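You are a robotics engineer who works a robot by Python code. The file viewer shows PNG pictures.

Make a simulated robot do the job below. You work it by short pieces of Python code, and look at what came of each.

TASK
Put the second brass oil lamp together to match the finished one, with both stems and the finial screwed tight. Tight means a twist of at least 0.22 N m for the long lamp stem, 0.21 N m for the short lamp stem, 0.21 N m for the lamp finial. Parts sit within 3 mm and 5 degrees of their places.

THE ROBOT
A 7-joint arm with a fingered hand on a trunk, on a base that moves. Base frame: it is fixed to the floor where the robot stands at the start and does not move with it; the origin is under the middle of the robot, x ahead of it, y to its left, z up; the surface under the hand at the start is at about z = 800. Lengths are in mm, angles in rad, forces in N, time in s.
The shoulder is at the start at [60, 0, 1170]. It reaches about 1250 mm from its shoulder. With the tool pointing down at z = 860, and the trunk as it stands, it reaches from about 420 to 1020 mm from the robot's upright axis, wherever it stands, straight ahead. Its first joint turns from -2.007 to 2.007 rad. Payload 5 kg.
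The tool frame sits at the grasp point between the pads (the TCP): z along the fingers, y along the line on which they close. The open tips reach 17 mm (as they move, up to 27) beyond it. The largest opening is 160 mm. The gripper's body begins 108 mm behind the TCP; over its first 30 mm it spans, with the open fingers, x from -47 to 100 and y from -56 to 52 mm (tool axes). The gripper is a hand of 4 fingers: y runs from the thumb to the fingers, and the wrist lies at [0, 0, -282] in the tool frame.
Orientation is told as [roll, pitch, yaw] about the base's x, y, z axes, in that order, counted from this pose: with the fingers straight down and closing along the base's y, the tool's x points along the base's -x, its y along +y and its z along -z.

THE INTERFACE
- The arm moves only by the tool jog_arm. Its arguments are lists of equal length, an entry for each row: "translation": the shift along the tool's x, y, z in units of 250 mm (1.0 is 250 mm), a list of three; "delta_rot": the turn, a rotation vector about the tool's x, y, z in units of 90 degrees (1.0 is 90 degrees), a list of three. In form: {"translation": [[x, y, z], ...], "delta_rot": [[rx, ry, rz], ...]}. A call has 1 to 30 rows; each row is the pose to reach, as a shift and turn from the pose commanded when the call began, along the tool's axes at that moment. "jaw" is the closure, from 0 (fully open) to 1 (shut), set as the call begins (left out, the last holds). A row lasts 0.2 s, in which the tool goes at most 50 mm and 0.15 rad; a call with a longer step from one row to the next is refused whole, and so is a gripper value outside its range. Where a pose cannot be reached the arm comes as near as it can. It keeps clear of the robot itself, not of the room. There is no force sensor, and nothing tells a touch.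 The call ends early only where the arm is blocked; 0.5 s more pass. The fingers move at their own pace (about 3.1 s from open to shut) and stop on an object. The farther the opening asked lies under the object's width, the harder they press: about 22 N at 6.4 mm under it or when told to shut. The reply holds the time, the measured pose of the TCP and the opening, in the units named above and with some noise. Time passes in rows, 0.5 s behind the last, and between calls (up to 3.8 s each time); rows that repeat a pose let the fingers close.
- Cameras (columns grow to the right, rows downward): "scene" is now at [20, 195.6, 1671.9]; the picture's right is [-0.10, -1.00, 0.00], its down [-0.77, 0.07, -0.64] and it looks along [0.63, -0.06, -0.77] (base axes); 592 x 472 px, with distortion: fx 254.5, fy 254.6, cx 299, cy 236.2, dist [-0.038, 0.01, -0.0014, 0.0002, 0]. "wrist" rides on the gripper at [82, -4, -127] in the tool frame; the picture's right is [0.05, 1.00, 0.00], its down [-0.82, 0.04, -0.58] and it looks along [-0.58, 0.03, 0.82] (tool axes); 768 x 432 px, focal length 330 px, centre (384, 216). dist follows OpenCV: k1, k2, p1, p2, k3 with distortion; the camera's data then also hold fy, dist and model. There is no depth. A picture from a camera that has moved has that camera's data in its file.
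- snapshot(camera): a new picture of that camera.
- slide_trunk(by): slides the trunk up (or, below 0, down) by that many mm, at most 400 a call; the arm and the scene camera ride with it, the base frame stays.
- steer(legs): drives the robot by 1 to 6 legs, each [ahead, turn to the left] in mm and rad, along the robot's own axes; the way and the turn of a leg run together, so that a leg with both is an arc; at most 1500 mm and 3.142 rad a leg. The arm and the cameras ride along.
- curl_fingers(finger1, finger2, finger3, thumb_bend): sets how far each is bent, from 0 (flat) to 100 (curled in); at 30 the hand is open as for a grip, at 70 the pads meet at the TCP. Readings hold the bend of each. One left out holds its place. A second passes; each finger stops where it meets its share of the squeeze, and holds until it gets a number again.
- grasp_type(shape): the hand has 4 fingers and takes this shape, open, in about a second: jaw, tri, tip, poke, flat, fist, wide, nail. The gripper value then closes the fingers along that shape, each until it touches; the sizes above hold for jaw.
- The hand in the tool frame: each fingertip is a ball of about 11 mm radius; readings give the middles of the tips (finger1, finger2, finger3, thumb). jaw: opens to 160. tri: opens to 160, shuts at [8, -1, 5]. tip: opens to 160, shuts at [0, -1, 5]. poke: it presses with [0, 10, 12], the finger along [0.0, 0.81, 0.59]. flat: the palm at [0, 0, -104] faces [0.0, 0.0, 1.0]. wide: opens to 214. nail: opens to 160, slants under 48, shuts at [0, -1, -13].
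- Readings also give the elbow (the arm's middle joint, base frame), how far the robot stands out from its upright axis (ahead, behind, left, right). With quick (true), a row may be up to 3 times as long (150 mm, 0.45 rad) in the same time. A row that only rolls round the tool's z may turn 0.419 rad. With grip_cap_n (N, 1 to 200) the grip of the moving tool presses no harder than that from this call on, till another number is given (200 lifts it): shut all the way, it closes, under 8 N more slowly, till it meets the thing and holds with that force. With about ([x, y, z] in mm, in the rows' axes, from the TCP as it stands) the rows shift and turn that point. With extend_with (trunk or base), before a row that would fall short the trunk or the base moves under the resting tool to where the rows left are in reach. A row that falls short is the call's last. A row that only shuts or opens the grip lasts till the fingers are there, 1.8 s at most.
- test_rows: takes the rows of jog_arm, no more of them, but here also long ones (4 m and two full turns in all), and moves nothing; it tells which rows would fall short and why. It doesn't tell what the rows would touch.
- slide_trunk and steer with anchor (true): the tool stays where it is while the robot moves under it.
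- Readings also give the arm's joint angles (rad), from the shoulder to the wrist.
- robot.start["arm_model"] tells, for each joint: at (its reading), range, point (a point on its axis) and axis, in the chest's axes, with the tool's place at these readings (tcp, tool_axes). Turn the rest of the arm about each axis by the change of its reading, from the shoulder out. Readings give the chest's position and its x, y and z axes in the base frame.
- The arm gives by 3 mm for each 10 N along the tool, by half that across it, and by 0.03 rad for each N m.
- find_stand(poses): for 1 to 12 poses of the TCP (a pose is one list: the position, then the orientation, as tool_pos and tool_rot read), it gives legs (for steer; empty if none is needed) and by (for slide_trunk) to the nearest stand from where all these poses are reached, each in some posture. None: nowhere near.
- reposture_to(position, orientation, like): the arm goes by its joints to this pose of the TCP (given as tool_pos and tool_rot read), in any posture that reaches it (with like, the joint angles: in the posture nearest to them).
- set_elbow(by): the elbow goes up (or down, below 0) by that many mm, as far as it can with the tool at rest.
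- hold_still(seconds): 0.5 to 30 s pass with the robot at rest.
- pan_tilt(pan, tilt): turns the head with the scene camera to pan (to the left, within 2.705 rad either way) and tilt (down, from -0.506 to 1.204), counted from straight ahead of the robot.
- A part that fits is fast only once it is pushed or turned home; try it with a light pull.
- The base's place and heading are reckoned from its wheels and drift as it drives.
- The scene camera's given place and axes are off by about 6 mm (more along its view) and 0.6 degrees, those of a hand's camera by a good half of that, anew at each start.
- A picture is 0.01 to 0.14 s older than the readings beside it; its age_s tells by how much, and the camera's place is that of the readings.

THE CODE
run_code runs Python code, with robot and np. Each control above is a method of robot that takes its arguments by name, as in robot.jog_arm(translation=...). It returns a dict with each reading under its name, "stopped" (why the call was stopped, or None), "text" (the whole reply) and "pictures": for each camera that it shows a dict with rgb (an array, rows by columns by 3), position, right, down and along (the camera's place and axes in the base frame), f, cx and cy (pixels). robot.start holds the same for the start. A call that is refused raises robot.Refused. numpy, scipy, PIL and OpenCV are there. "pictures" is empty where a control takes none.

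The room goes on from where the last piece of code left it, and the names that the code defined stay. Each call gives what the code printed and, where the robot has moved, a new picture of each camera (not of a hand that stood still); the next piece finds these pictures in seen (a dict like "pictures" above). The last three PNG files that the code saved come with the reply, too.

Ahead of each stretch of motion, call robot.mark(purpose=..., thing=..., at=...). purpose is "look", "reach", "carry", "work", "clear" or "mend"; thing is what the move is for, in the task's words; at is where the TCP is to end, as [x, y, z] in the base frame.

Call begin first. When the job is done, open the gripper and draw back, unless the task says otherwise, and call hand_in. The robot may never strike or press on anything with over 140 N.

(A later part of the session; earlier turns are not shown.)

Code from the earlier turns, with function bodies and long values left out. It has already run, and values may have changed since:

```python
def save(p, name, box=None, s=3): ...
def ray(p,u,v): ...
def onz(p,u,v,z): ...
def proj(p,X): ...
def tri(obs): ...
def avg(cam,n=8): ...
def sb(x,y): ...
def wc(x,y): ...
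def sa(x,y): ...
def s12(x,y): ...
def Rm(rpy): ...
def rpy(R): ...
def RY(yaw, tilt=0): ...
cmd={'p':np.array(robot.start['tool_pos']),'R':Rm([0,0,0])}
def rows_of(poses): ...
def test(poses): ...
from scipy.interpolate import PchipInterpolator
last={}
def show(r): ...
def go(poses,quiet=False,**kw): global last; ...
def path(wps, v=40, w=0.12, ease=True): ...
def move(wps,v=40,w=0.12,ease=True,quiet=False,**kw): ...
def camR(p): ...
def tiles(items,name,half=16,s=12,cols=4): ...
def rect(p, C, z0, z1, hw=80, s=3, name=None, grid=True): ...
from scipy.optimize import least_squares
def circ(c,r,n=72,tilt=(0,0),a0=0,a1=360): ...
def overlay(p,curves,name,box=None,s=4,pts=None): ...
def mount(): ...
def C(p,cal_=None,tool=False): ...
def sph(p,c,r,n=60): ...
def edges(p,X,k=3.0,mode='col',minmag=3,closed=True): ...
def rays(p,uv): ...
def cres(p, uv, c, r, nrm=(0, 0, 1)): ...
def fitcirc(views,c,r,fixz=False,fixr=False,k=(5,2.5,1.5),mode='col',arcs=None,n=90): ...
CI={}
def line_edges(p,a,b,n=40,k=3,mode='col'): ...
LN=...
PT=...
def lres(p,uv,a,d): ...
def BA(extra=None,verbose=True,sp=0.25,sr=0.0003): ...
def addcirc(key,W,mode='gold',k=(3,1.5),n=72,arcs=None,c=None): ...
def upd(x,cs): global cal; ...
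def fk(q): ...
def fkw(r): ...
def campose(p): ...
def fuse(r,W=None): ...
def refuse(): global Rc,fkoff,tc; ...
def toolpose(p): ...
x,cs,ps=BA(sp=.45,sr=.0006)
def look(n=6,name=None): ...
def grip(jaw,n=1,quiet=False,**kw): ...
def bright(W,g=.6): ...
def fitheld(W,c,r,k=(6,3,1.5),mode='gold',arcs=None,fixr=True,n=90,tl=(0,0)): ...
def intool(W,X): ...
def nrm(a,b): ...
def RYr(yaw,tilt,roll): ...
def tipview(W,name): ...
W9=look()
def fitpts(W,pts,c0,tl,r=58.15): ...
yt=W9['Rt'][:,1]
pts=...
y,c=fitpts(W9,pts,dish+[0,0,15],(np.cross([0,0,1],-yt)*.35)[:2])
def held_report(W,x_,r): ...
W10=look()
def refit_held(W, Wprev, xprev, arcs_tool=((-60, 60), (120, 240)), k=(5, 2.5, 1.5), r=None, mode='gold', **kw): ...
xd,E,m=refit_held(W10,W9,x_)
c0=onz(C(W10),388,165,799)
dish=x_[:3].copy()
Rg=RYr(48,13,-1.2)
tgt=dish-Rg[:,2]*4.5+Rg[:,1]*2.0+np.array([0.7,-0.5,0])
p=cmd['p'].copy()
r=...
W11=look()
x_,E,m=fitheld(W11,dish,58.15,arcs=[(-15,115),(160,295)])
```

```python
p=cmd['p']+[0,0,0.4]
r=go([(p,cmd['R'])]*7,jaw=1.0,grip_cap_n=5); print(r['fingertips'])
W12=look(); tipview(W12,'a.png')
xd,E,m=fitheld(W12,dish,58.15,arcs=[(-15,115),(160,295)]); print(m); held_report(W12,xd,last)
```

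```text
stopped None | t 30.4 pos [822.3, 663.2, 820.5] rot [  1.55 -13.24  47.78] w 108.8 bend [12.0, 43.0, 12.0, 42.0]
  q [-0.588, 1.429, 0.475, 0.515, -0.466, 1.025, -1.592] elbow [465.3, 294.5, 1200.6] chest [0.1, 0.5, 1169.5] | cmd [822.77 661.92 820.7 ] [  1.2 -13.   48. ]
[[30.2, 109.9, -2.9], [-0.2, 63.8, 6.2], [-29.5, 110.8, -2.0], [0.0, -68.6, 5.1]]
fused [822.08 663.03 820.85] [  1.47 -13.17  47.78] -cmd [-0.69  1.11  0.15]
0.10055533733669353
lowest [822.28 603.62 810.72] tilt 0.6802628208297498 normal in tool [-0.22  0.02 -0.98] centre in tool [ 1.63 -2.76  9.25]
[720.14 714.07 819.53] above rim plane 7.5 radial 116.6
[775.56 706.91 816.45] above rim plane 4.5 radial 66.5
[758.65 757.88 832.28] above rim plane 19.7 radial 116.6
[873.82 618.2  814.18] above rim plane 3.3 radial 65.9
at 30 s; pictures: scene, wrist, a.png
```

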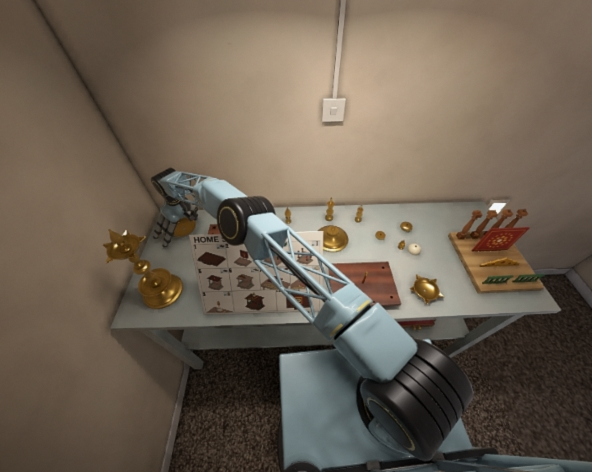

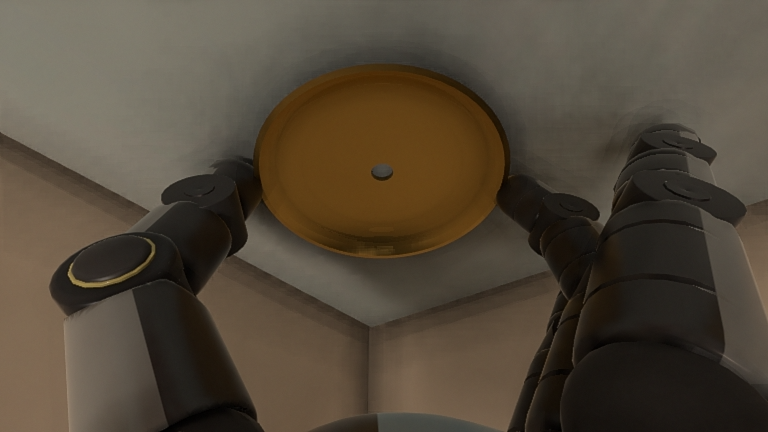

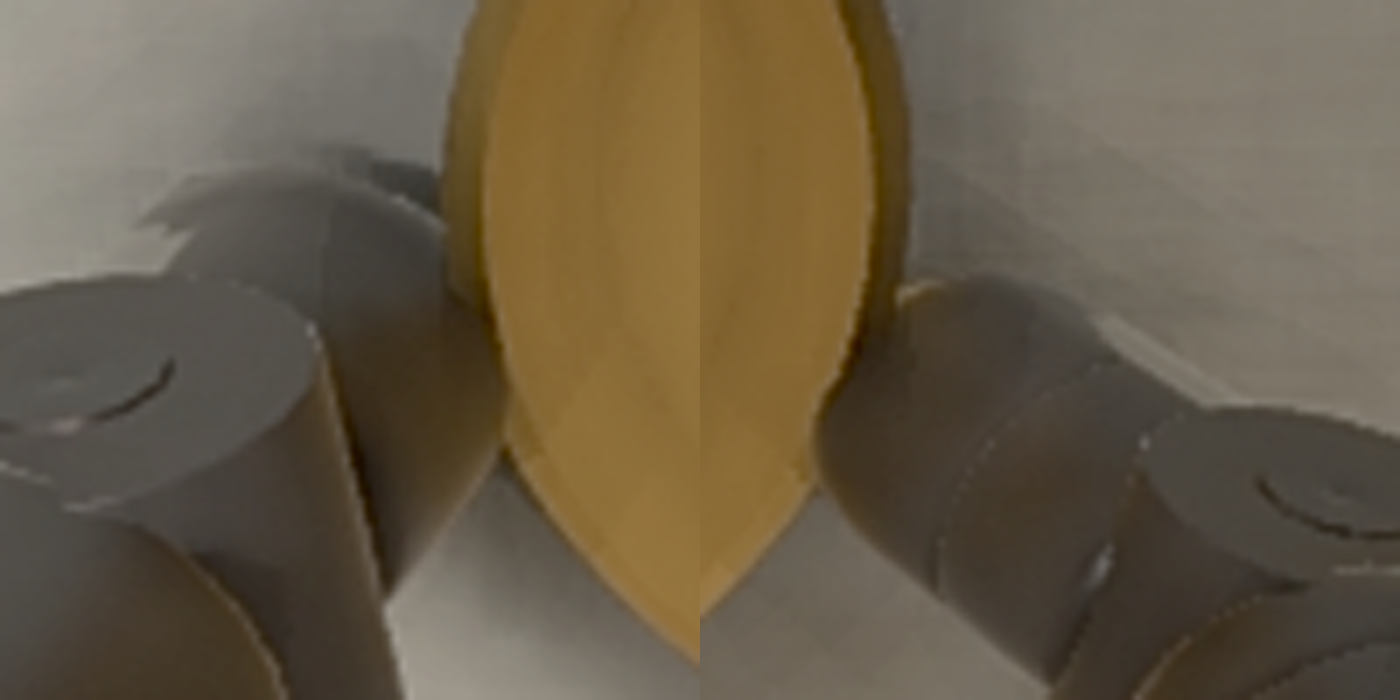

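```python
robot.mark(purpose='carry',thing='drip dish onto the lamp foot',at=[699,-2,868])
p=cmd['p'].copy()
r=go([(p+[0,0,z],cmd['R']) for z in (1.5,4,8,12,14)]); print(r['fingertips'])
W13=look()
xd2,E,m=refit_held(W13,W12,xd); print(m); held_report(W13,xd2,last)
overlay(bright(C(W13)),[circ(xd2[:3],58.15,90,tilt=xd2[3:5])],'a.png',box=(130,40,660,340),s=3)
```

```text
stopped None | t 31.9 pos [821.9, 663.5, 834.2] rot [  1.43 -13.24  47.9 ] w 82.4 bend [12.0, 51.0, 13.0, 47.0]
  q [-0.585, 1.405, 0.473, 0.538, -0.464, 1.026, -1.585] elbow [464.2, 291.9, 1217.2] chest [0.1, 0.5, 1169.5] | cmd [822.77 661.92 834.7 ] [  1.2 -13.   48. ]
[[30.2, 109.9, -2.9], [0.3, 47.5, 6.4], [-29.8, 110.1, -3.2], [-0.8, -56.7, 4.3]]
fused [821.41 663.29 834.31] [  1.33 -13.26  47.74] -cmd [-1.37  1.37 -0.39]
0.2211485428479497
lowest [864.79 700.15 784.58] tilt 15.151667169576072 normal in tool [-0.47 -0.01 -0.88] centre in tool [ 7.11 -0.54 33.8 ]
[719.53 714.45 832.68] above rim plane 19.8 radial 117.0
[786.77 696.01 829.08] above rim plane 26.7 radial 48.9
[758.62 757.75 846.74] above rim plane 48.5 radial 112.3
[864.67 626.76 829.03] above rim plane 30.5 radial 56.2
at 33 s; pictures: scene, wrist, a.png
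```

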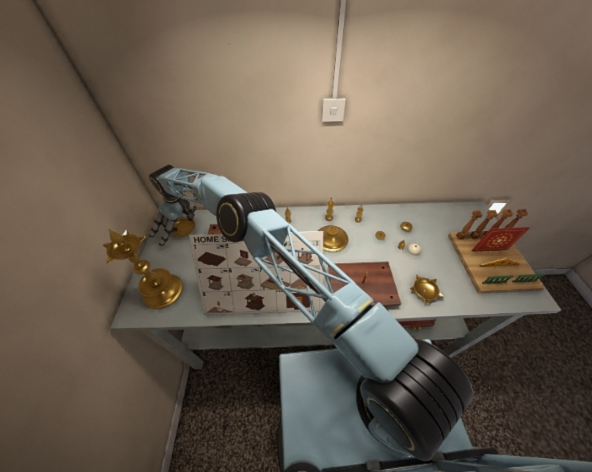

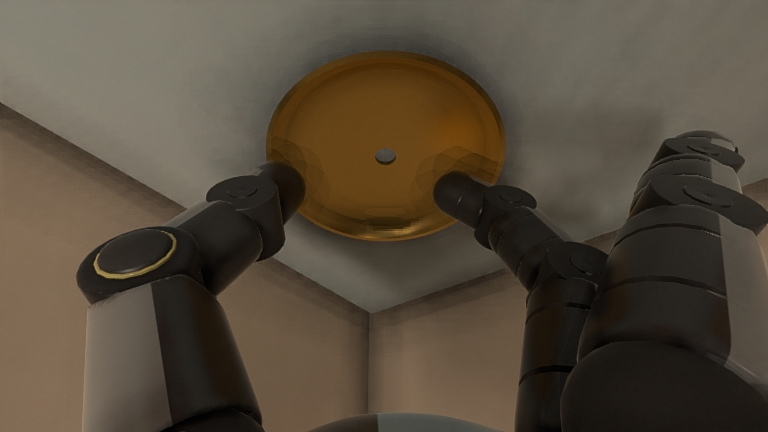

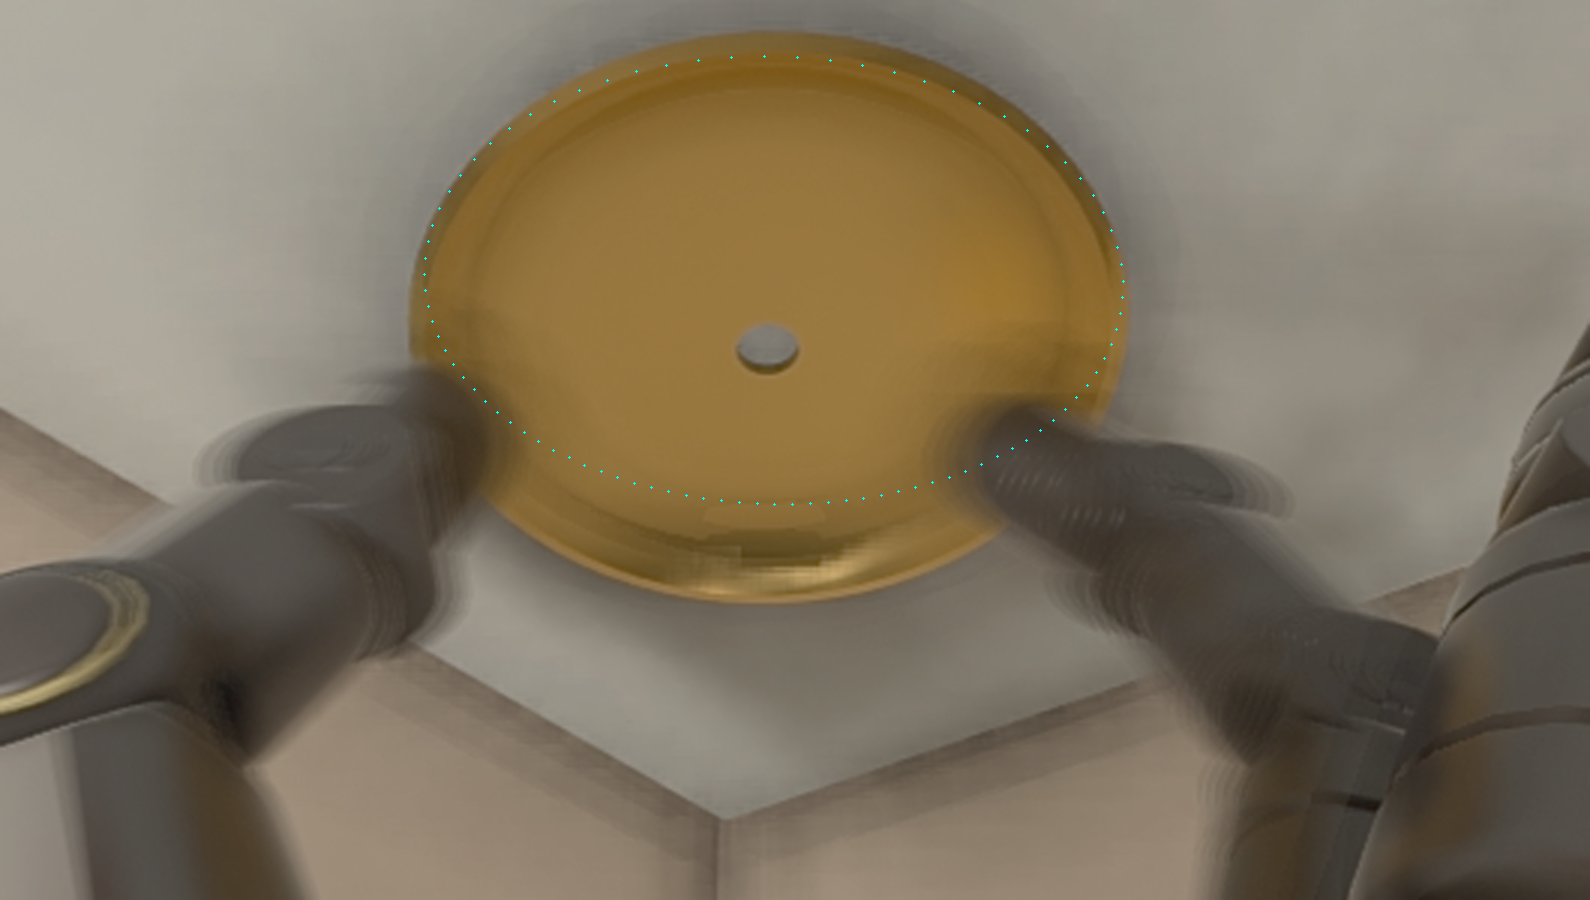

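```python
robot.mark(purpose='mend',thing='drip dish, gripped anew',at=[823,661,818])
r=grip(1-128/160,n=1,grip_cap_n=200)
if r['gripper_width']<122: r=grip(1-128/160,n=3)
W14=look()
c0=onz(C(W14),385,156.5,799)
x_,E,m=fitheld(W14,[c0[0],c0[1],811.3],58.15,arcs=[(-15,115),(160,295)]); print(x_[:3],np.degrees(x_[3:5]),m)
dish=x_[:3].copy()
```

```text
stopped None | t 34.9 pos [821.9, 663.4, 834.0] rot [  1.43 -13.24  47.9 ] w 128.4 bend [2.0, 38.0, 3.0, 38.0]
  q [-0.585, 1.405, 0.473, 0.538, -0.464, 1.028, -1.585] elbow [464.2, 291.9, 1217.2] chest [-0.0, 0.5, 1169.5] | cmd [822.77 661.92 834.7 ] [  1.2 -13.   48. ]
  tips [[30.1, 124.2, -14.4], [0.1, 73.8, 7.3], [-30.2, 121.6, -11.9], [0.0, -77.1, 4.4]]
fused [821.15 663.08 834.19] [  1.33 -13.22  47.74] -cmd [-1.62  1.16 -0.51]
[822.62 663.95 811.12] [ 0.45 -0.26] 0.0722234931623426
at 35 s; pictures: scene, wrist
```

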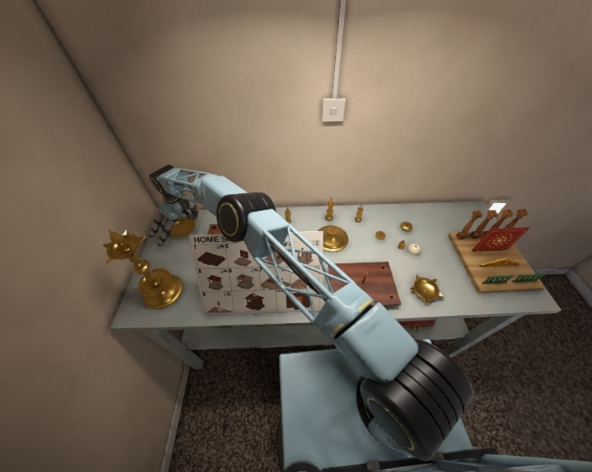

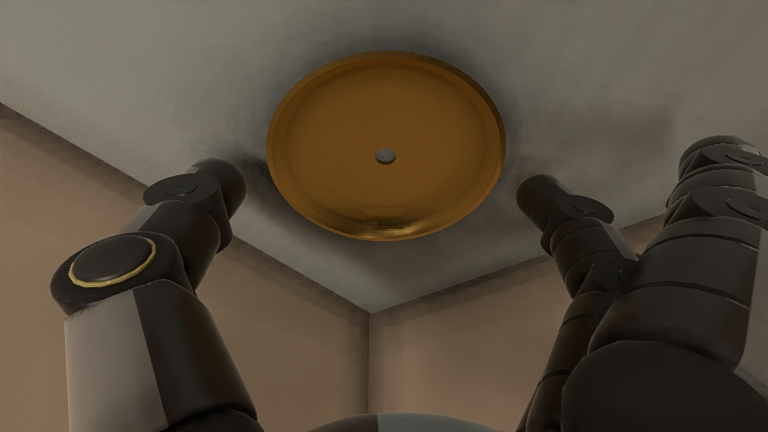

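```python
Rg=RYr(48,13,-0.7); tgt=np.array([821.3,663.6,818.2])
r=go([(tgt+[0,0,z],Rg) for z in (11,5,1.5,0)],quiet=True)
show(r)
r=go([(tgt,Rg)]*7,jaw=1.0,grip_cap_n=10); print(r['fingertips'])
W15=look(); tipview(W15,'a.png')
xd,E,m=fitheld(W15,dish,58.15,arcs=[(-15,115),(160,295)]); print(m); held_report(W15,xd,last)
```

```text
stopped None | t 36.1 pos [818.9, 664.1, 818.8] rot [  0.4  -13.06  47.9 ] w 128.8 bend [2.0, 38.0, 3.0, 38.0]
  q [-0.597, 1.426, 0.461, 0.524, -0.473, 1.018, -1.578] elbow [461.2, 297.4, 1204.8] chest [-0.0, 0.4, 1169.6] | cmd [821.3 663.6 818.2] [  0.7 -13.   48. ]
stopped None | t 38.1 pos [818.7, 664.4, 819.1] rot [  0.4  -13.06  47.9 ] w 108.9 bend [9.0, 43.0, 9.0, 42.0]
  q [-0.597, 1.426, 0.461, 0.522, -0.473, 1.019, -1.58] elbow [459.7, 294.8, 1202.6] chest [-0.2, 0.3, 1169.5] | cmd [821.3 663.6 818.2] [  0.7 -13.   48. ]
[[29.6, 116.1, -8.0], [0.0, 63.6, 5.5], [-30.3, 115.3, -7.4], [-0.5, -69.0, 4.1]]
fused [819.71 664.33 819.09] [  0.42 -13.12  47.95] -cmd [-1.59  0.73  0.89]
0.09254435209301122
lowest [828.98 605.61 810.58] tilt 0.7530876008376872 normal in tool [-0.22 -0.   -0.98] centre in tool [ 0.33 -3.03  7.85]
[712.89 719.15 820.99] above rim plane 8.8 radial 123.4
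[773.22 707.8  814.19] above rim plane 2.2 radial 66.6
[752.65 762.04 834.  ] above rim plane 21.3 radial 121.3
[871.96 619.28 814.71] above rim plane 4.0 radial 66.0
at 38 s; pictures: scene, wrist, a.png
```

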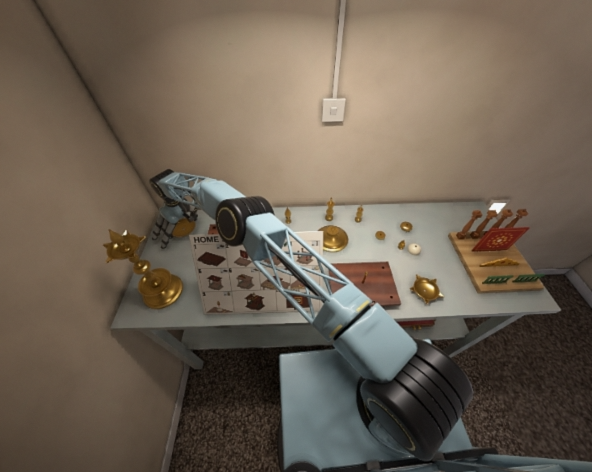

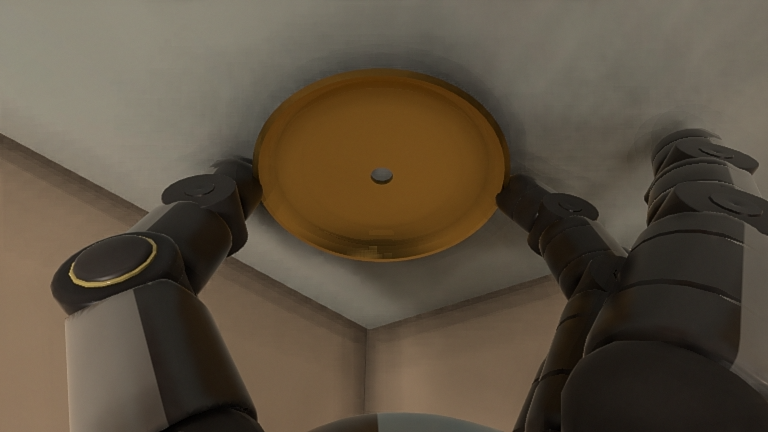

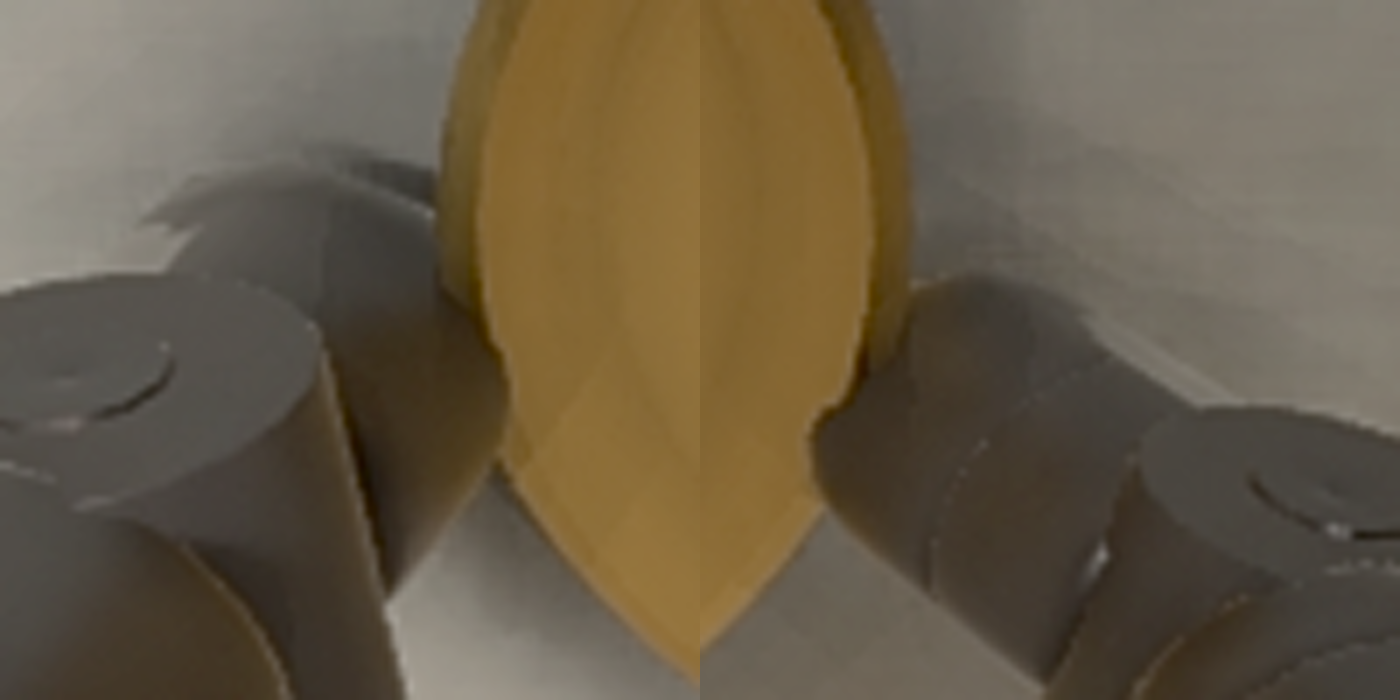

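```python
r=go([(cmd['p'],cmd['R'])]*5,jaw=1-80/160,grip_cap_n=16); print(r['fingertips'])
W16=look(); tipview(W16,'a.png')
xd,E,m=fitheld(W16,xd[:3],58.15,arcs=[(-15,115),(160,295)]); print(m); held_report(W16,xd,last)
```

```text
stopped None | t 39.4 pos [821.2, 664.3, 818.9] rot [  0.23 -13.01  47.96] w 116.1 bend [25.0, 44.0, 19.0, 40.0]
  q [-0.599, 1.428, 0.459, 0.518, -0.473, 1.023, -1.58] elbow [459.7, 294.8, 1202.6] chest [-0.1, 0.3, 1169.5] | cmd [821.3 663.6 818.2] [  0.7 -13.   48. ]
[[29.6, 96.0, 4.1], [-0.4, 63.9, 5.9], [-30.2, 102.4, 1.5], [-0.5, -69.0, 4.1]]
fused [820.69 664.05 818.64] [  0.27 -12.98  47.95] -cmd [-0.61  0.45  0.44]
0.13278697462995787
lowest [772.59 690.24 811.56] tilt 0.659871590456936 normal in tool [-0.22  0.02 -0.97] centre in tool [ 0.13 -3.18  6.53]
[730.62 707.55 808.44] above rim plane -2.6 radial 103.5
[774.32 708.09 813.27] above rim plane 1.8 radial 67.1
[764.51 754.66 824.43] above rim plane 13.3 radial 109.2
[872.9  618.95 814.44] above rim plane 1.5 radial 65.8
at 39 s; pictures: scene, wrist, a.png
```

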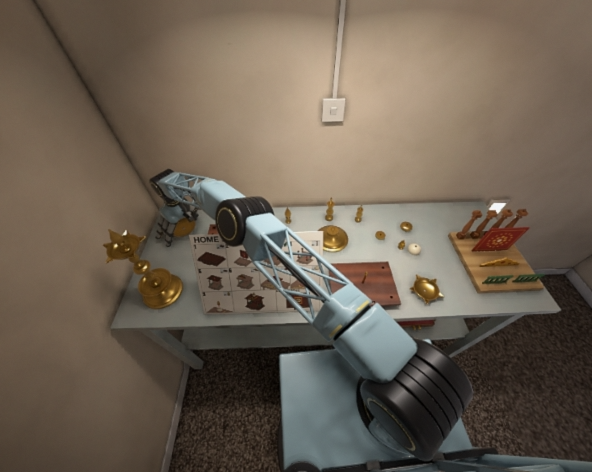

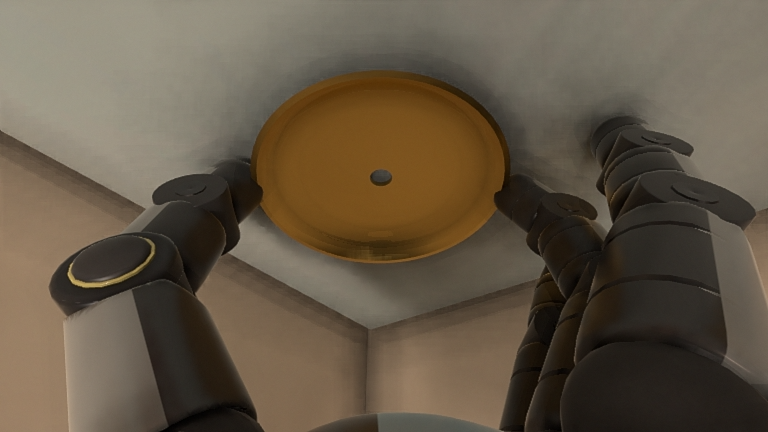

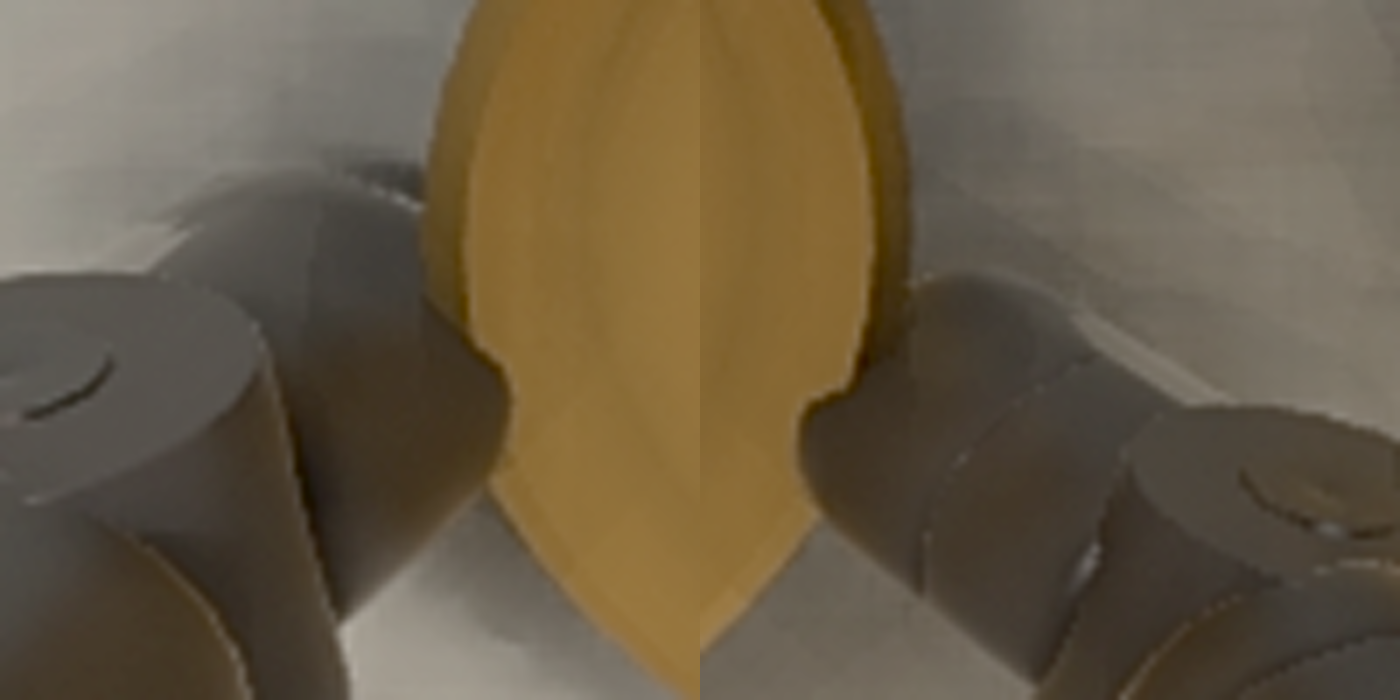

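```python
robot.mark(purpose='carry',thing='drip dish onto the lamp foot',at=[699,-2,868])
p=cmd['p'].copy()
r=go([(p+[0,0,z],cmd['R']) for z in (1.5,4,7,10)]); print(r['fingertips'])
W17=look()
xd2,E,m=refit_held(W17,W16,xd); print(m); held_report(W17,xd2,last)
overlay(bright(C(W17)),[circ(xd2[:3],58.15,90,tilt=xd2[3:5])],'a.png',box=(130,40,660,340),s=3)
```

```text
stopped None | t 41.4 pos [821.3, 663.8, 828.9] rot [  0.52 -13.06  47.9 ] w 116.3 bend [26.0, 44.0, 19.0, 40.0]
  q [-0.593, 1.412, 0.463, 0.531, -0.469, 1.026, -1.58] elbow [464.1, 294.1, 1210.0] chest [0.2, 0.5, 1169.5] | cmd [821.3 663.6 828.2] [  0.7 -13.   48. ]
[[30.1, 94.9, 4.6], [-0.4, 63.9, 5.9], [-30.2, 102.4, 1.5], [-0.2, -67.8, 4.1]]
fused [820.96 663.81 828.98] [  0.56 -13.07  47.92] -cmd [-0.34  0.21  0.78]
0.1173347170132983
lowest [767.28 674.96 822.02] tilt 0.3571664543118543 normal in tool [-0.22  0.01 -0.97] centre in tool [ 0.08 -3.07  6.73]
[731.4  706.28 818.6 ] above rim plane -3.2 radial 102.4
[774.55 707.84 823.93] above rim plane 1.9 radial 67.0
[764.73 754.35 835.32] above rim plane 13.4 radial 109.0
[872.1  619.35 824.39] above rim plane 1.7 radial 64.8
at 41 s; pictures: scene, wrist, a.png
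```

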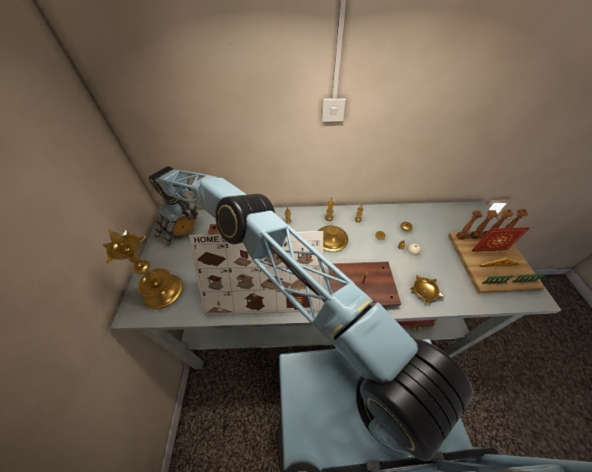

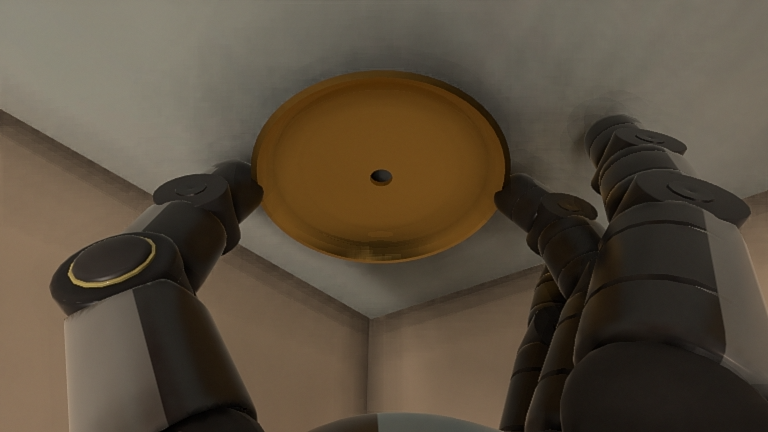

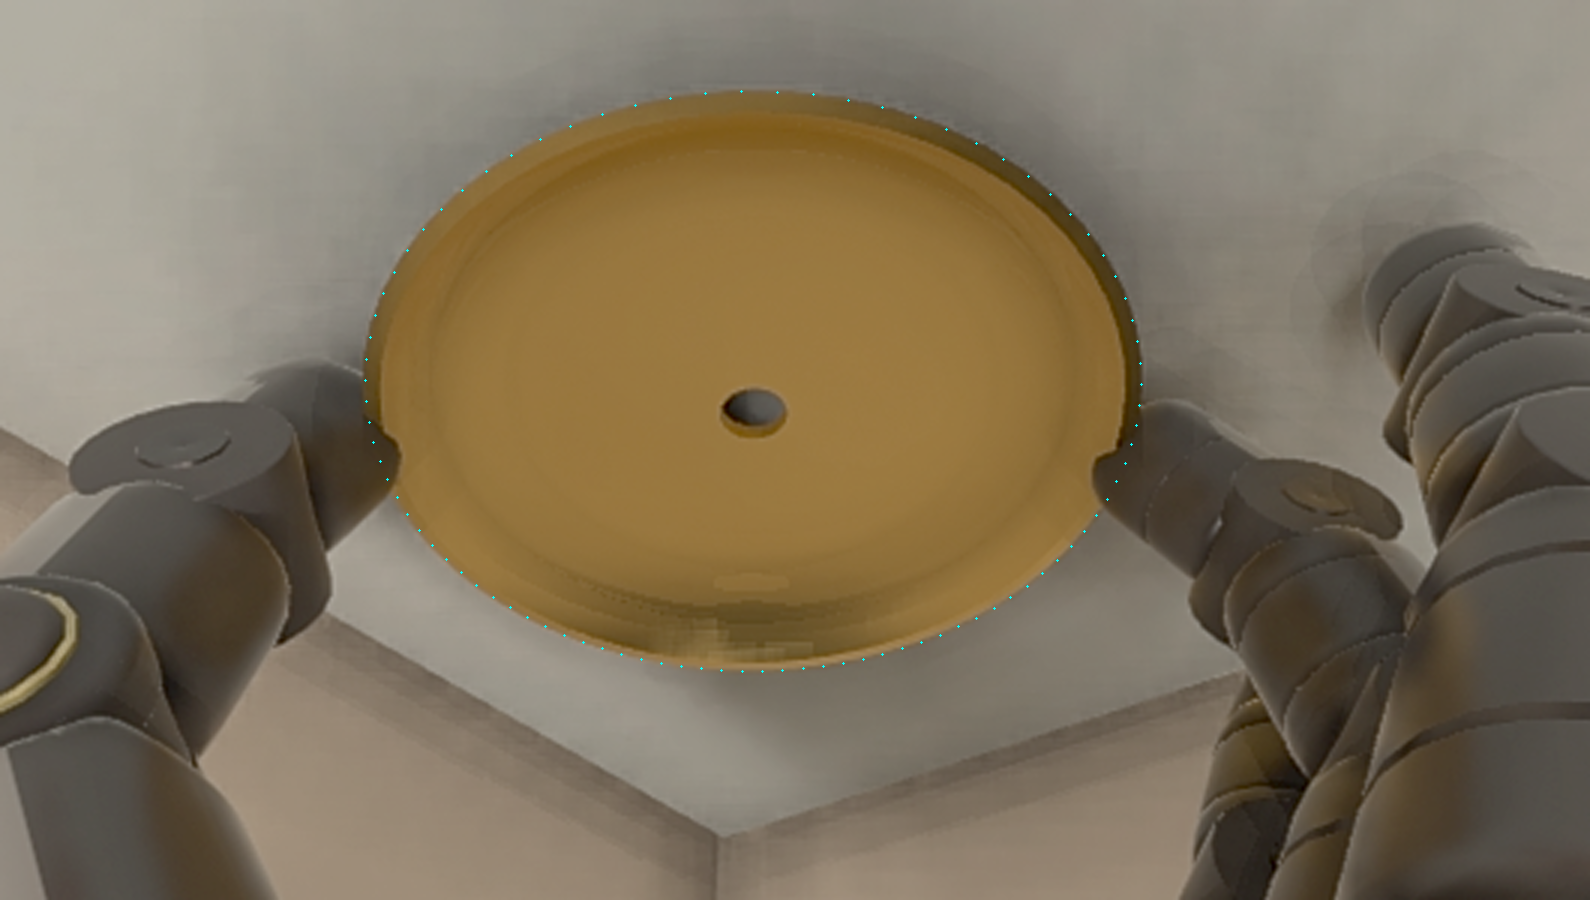

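```python
def path(wps,v=40,w=0.12,ease=True):
    # wps: (pos,yaw,tilt[,roll]) in base rpy degrees; smooth path from the commanded pose
    e=np.degrees(rpy(cmd['R'])); y0=e[2]+360*np.round((cmd.get('yaw',e[2])-e[2])/360)
    P=np.array([[*cmd['p'],y0,-e[1],e[0]]]+[[*a[0],a[1],a[2],a[3] if len(a)>3 else 0] for a in wps],float)
    cost=lambda d: np.maximum(np.linalg.norm(d[:,:3],axis=1)/v,np.radians(np.linalg.norm(d[:,3:],axis=1))/w)
    s=np.r_[0,np.cumsum(np.maximum(cost(np.diff(P,axis=0)),1e-3))]; f=PchipInterpolator(s,P)
    ss=np.linspace(0,s[-1],400); c=np.r_[0,np.cumsum(cost(np.diff(f(ss),axis=0))+1e-9)]; L=c[-1]
    if ease and L>2: n=int(np.ceil(L))+1; sp=np.ones(n); sp[0]=sp[-1]=0.5
    else: n=max(1,int(np.ceil(L))); sp=np.ones(n)
    Q=f(np.interp(np.cumsum(sp)/sp.sum()*L,c,ss))
    return [(q[:3],Rm(np.radians([q[5],-q[4],q[3]]))) for q in Q], P[-1,3]
print(np.degrees(rpy(cmd['R']))); cmd['yaw']=48
wps=[([810,645,880],48,13,.7),([770,500,960],44,13,.7),([750,220,975],24,13,.7),([733,-2,975],0,13,.7)]
poses,y=path(wps,v=32); t=test(poses)['text']; print(len(poses),t)
if t.startswith('every'):
    r=move(wps,v=32); print(r['fingertips'])
    W18=look(name='a.png')
    xd,E,m=refit_held(W18,W17,xd2); print(m); held_report(W18,xd,last)
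```

```text
[  0.7 -13.   48. ]
24 every row is in reach
fingertips at the last pose, as now bent (base frame): [[704.0, 94.0, 964.0], [733.0, 62.0, 970.0], [762.0, 101.0, 981.0], [733.0, -69.0, 970.0]]
stopped None | t 46.8 pos [732.0, -2.2, 975.4] rot [  0.34 -13.06   0.11] w 116.3 bend [27.0, 44.0, 19.0, 40.0]
  q [0.26, 0.538, 0.319, 1.943, -0.337, 0.476, -1.292] elbow [344.4, -62.1, 1576.6] chest [-0.1, -0.1, 1167.8] | cmd [733.  -2. 975.] [  0.7 -13.    0. ]
[[30.1, 94.9, 4.6], [-0.4, 63.9, 5.9], [-30.2, 102.4, 1.5], [-0.2, -67.8, 4.1]]
fused [731.47  -1.75 975.31] [  0.43 -13.02   0.14] -cmd [-1.53  0.25  0.31]
0.12863685222794358
lowest [715.55  50.43 967.5 ] tilt 0.8246975171340116 normal in tool [-0.22  0.02 -0.97] centre in tool [-0.42 -3.17  7.23]
[702.79  93.11 964.74] above rim plane -2.1 radial 102.7
[732.93  62.2  970.12] above rim plane 2.7 radial 67.0
[760.82 100.73 981.4 ] above rim plane 14.4 radial 108.9
[732.86 -69.51 970.86] above rim plane 1.6 radial 64.7
at 47 s; pictures: scene, wrist, a.png
```

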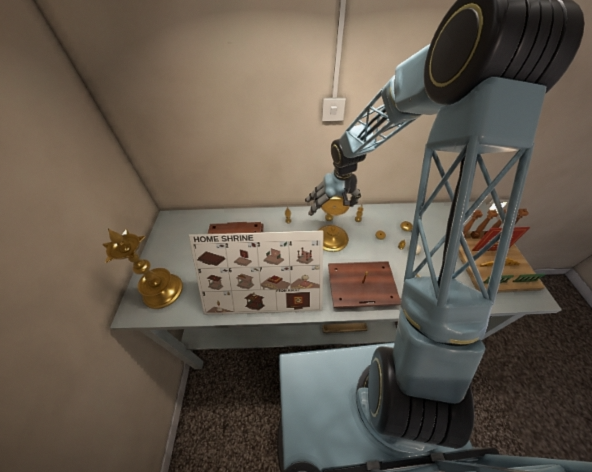

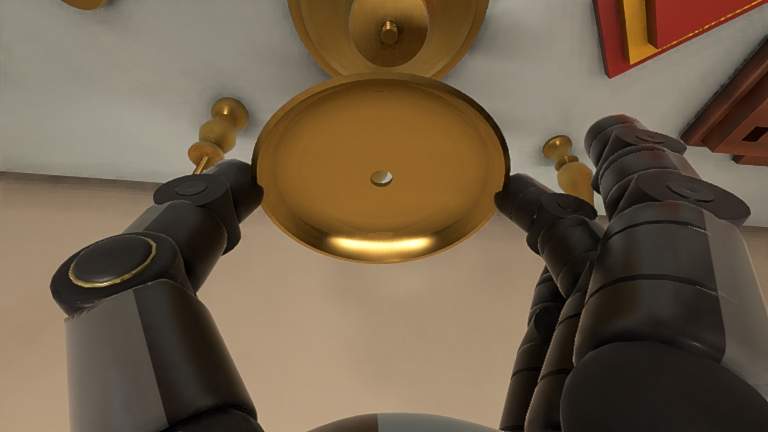

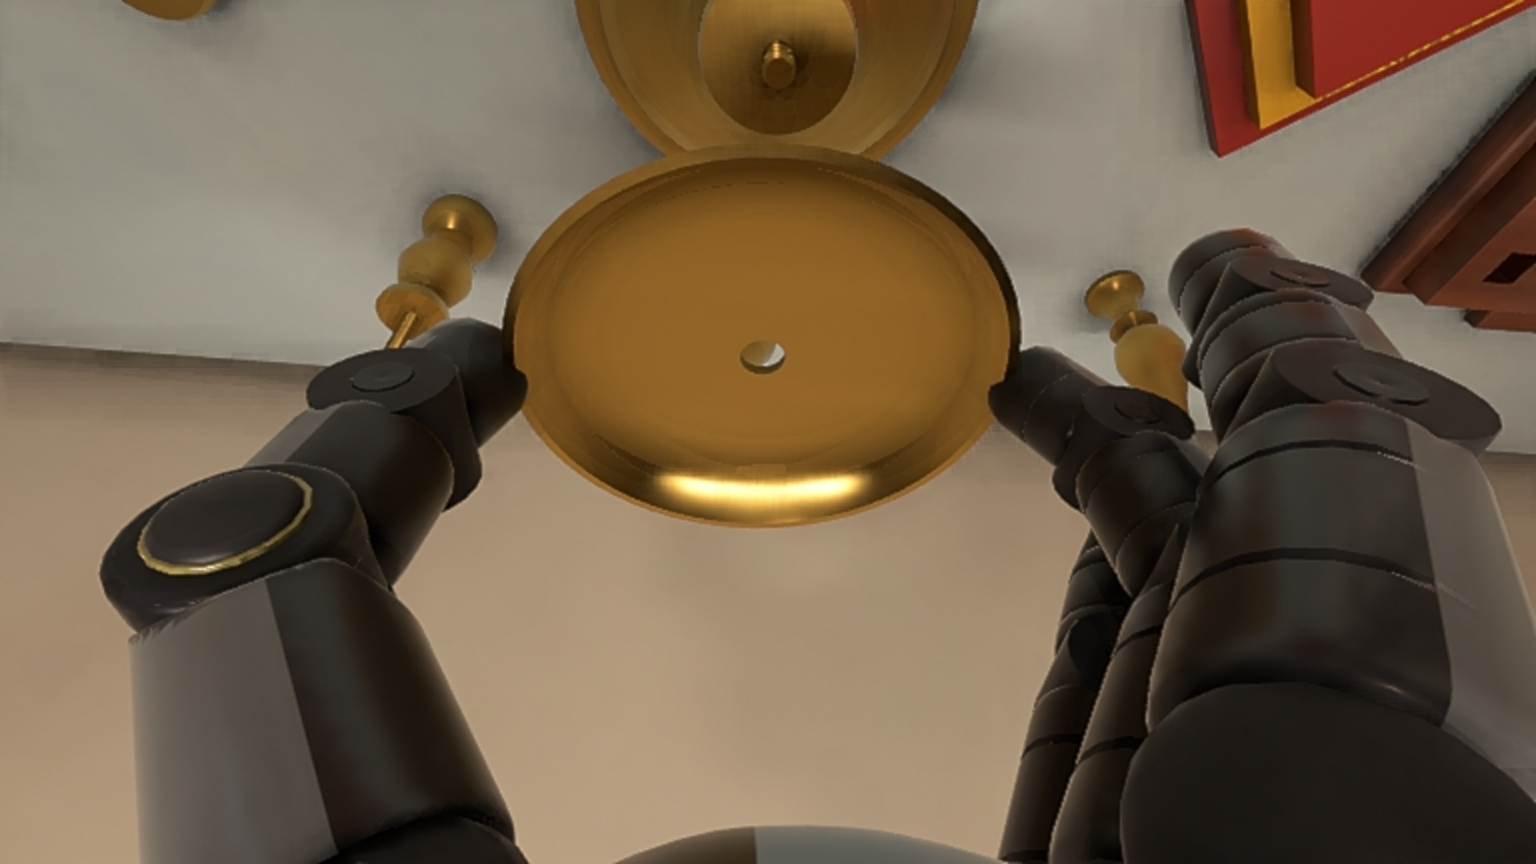

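```python
q=C(W18)
print(proj(q,ps['footstud']))
print(addcirc('footrim',W18,arcs=[(22,75),(-75,-25)],k=(4,1.5)))
print(addcirc('foottop',W18,mode='col',arcs=[(-110,110)],k=(4,1.5)))
LN['back'].append((W18,line_edges(W18,(5,171),(155,182)))); 
e=edges(q,circ([824.8,-10.5,800],1),1) 
overlay(q,[circ(CI['footrim'][0][:3],73.4),circ(CI['foottop'][0][:3],24.7),circ(ps['footstud'],3.5,16)],'a.png',box=(280,0,500,95),s=7,pts=np.vstack([CI['footrim'][1][-1][1],CI['foottop'][1][-1][1]]))
tiles([(W18,(389,33))],'b.png',half=20,s=20,cols=1)
```

```text
[[389.5   38.65]]
(array([700.27,  -1.85, 801.15,  73.16]), 0.14796476328481806)
(array([699.01,  -2.16, 855.92,  24.53]), 0.23743027082266227)
at 47 s; pictures: a.png, b.png
```

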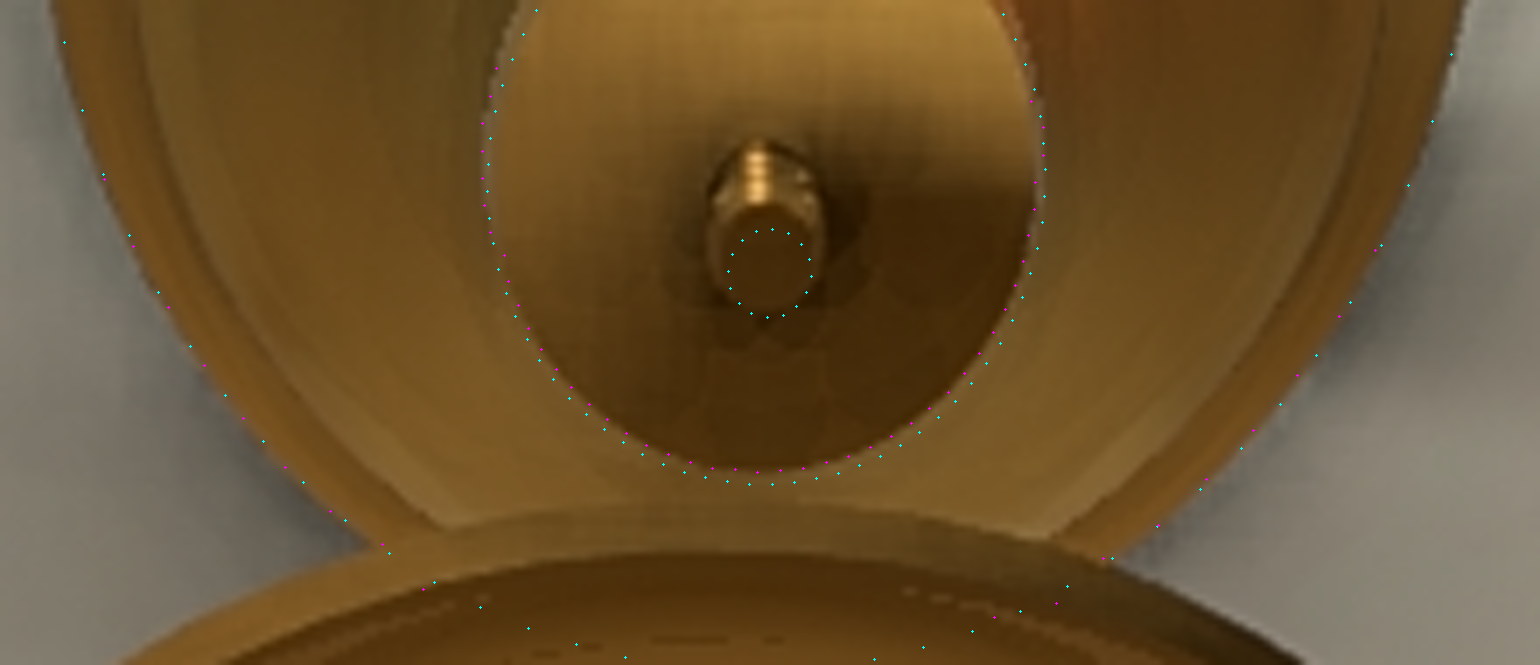

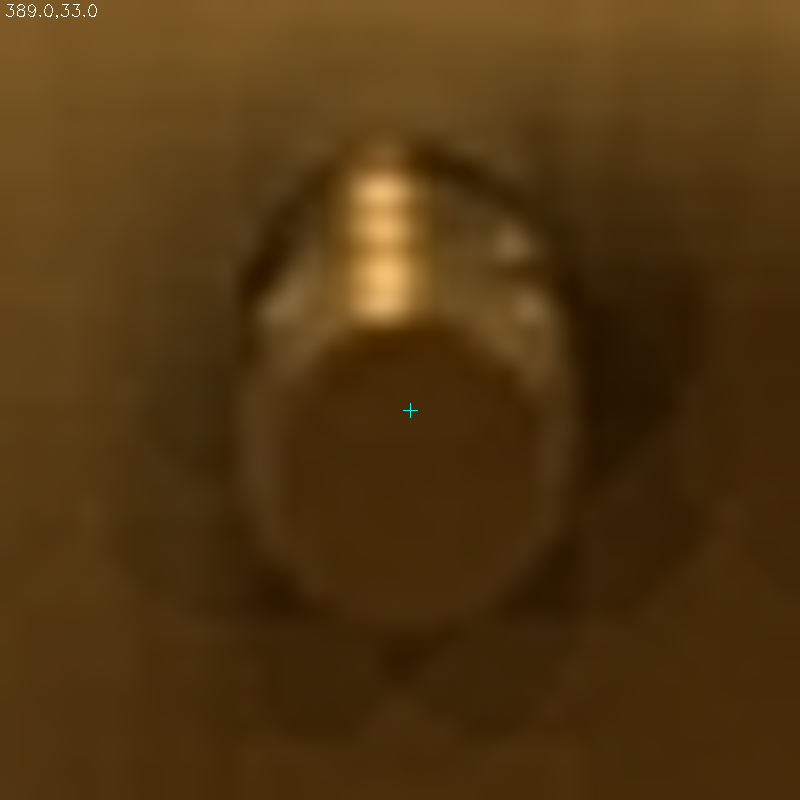

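```python
PT['footstud'].append((W18,389.1,36.3))
ext=lambda x,cs,ps: np.array([(x[6]-801.2)/.6])
x,cs,ps=BA(extra=ext,sp=.45,sr=.0006); upd(x,cs)
q=C(W18)
xd,E,m=fitheld(W18,xd[:3]+[0,0,4],CI['dishrim'][0][3],arcs=[(-60,60),(120,240)],k=(6,3,1.5)); print(xd,m); held_report(W18,xd,last)
dz=CI['dishrim'][0][2]-CI['dishhole'][0][2]; print('floor depth',dz)
hx,Eh,m=fitcirc([q],xd[:3]-nrm(*xd[3:5])*dz,4.95,fixz=True,n=24,k=(2,1.5),mode='col'); print('hole',hx,m, xd[:3]-nrm(*xd[3:5])*dz)
st=onz(q,389.1,36.3,ps['footstud'][2]); print('stud in this view',st)
overlay(q,[circ(hx[:3],hx[3],24)],'a.png',s=16,pts=Eh[0])
```

```text
cal [-2.19 -1.99 -2.12] [-0.32  0.16  0.17] sd [0.79 1.06 1.06] [0.06 0.05 0.07] table [800.63 909.87   0.05 807.22   0.  ] 0.7382911472618745 cost 157.6928361321287
  dishrim [782.38 688.64 814.62  58.19]
  dishhole [782.02 688.51 802.28   4.95]
  footrim [699.99  -1.08 806.04  73.19]
  foottop [699.98  -1.17 859.86  24.53]
  longtop [824.5   -9.83 893.33  17.2 ]
  shorttop [ 800.84 -142.78  867.83   13.9 ]
  footstud [700.01  -1.02 874.79]
  longtip [824.51  -9.85 928.05]
  shorttip [ 800.86 -142.77  894.12]
  redhole [674.07 199.22 836.52]
  cardcorner [565.57  78.54 803.84]
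  red1 [663.94 128.27 800.66]
{'dishrim0': 0.7, 'dishrim1': 0.44, 'dishrim2': 0.4, 'dishhole0': 0.57, 'dishhole1': 0.51, 'dishhole2': 0.48, 'footrim3': 0.29, 'footrim4': 0.21, 'footrim5': 1.6, 'foottop3': 0.71, 'foottop4': 0.49, 'foottop5': 0.58, 'longtop3': 0.65, 'longtop4': 0.88, 'shorttop3': 0.73, 'shorttop4': 0.97, 'footstud3': 0.14, 'footstud4': 1.23, 'footstud5': 0.54, 'longtip3': 0.66, 'longtip4': 0.21, 'shorttip3': 0.12, 'shorttip4': 0.18, 'redhole3': 0.11, 'redhole4': 0.13, 'cardcorner3': 0.08, 'cardcorner4': 0.09, 'red13': 0.36, 'red14': 0.4, 'back0': 0.23, 'back1': 0.12, 'back2': 0.08, 'back3': 0.08, 'back4': 0.08, 'back5': 0.13, 'back6': 0.05, 'back7': 0.08, 'back8': 0.05, 'back9': 0.14, 'back10': 0.14, 'left0': 0.21, 'left1': 0.22, 'left2': 0.17, 'left3': 0.17, 'coax': 0.84, 'prior': 0.66, 'extra': 0.95}
[[-0.44  0.78  0.56  0.15  0.09  0.23]
 [-0.38 -0.26  0.65  0.01  0.26  0.07]
 [ 0.35 -0.43 -0.89  0.26 -0.1  -0.15]
 [-1.32  0.61 -0.57  0.18  0.58  0.6 ]
 [ 0.19 -1.23  0.88 -0.13 -0.65 -0.66]
 [ 2.31  0.37  0.03  0.04  0.22 -0.09]]
[733.67  -3.99 971.73  -0.02  -0.    58.19] 0.10546690250643122
lowest [719.6   52.46 970.8 ] tilt 0.9167685666464704 normal in tool [-0.22  0.02 -0.97] centre in tool [-1.34 -2.28  3.96]
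[702.79  93.11 964.74] above rim plane -5.4 radial 102.0
[732.93  62.2  970.12] above rim plane -0.6 radial 66.2
[760.82 100.73 981.4 ] above rim plane 11.2 radial 108.0
[732.86 -69.51 970.86] above rim plane -1.9 radial 65.5
floor depth 12.330801367347249
hole [733.65  -4.16 959.4    4.73] 0.6354169773184534 [733.73  -4.18 959.4 ]
stud in this view [698.88  -1.14 874.79]
at 47 s; pictures: a.png
```

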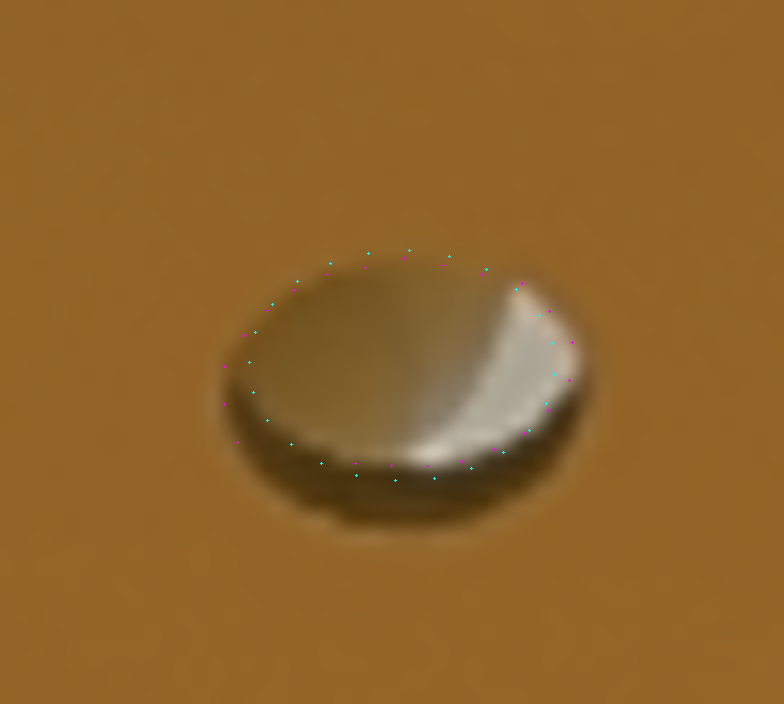

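```python
tg=cmd['p']+[-34.8,3.0,-79]
r=move([(tg+[6,-.5,30],0,13,.9),(tg,0,13,.9)],v=22)
W19=look()
xd,E,m=refit_held(W19,W18,xd); print(m); held_report(W19,xd,last)
q=C(W19)
overlay(q,[circ(CI['footrim'][0][:3],CI['footrim'][0][3]),circ(ps['footstud'],3.75,16)],'a.png',box=(230,30,540,280),s=5)
```

```text
stopped None | t 48.5 pos [696.3, 1.3, 896.6] rot [  0.86 -13.12  -0.06] w 116.3 bend [27.0, 44.0, 19.0, 40.0]
  q [0.192, 0.611, 0.229, 2.051, -0.4, 0.284, -1.218] elbow [377.7, -50.0, 1552.5] chest [-0.2, -0.1, 1167.8] | cmd [698.2   1.  896. ] [  0.9 -13.    0. ]
fused [695.78   1.38 896.34] [  0.91 -13.07   0.02] -cmd [-2.42  0.38  0.34]
0.12057872671994466
lowest [662.03  44.97 892.04] tilt 0.6504244203764792 normal in tool [-0.22  0.02 -0.98] centre in tool [-1.2  -2.33  3.98]
[667.12  96.33 886.52] above rim plane -5.1 radial 102.0
[697.24  65.37 891.67] above rim plane -0.4 radial 66.3
[725.12 103.8  903.29] above rim plane 11.4 radial 108.1
[697.17 -66.35 891.35] above rim plane -1.9 radial 65.5
at 48 s; pictures: scene, wrist, a.png
```

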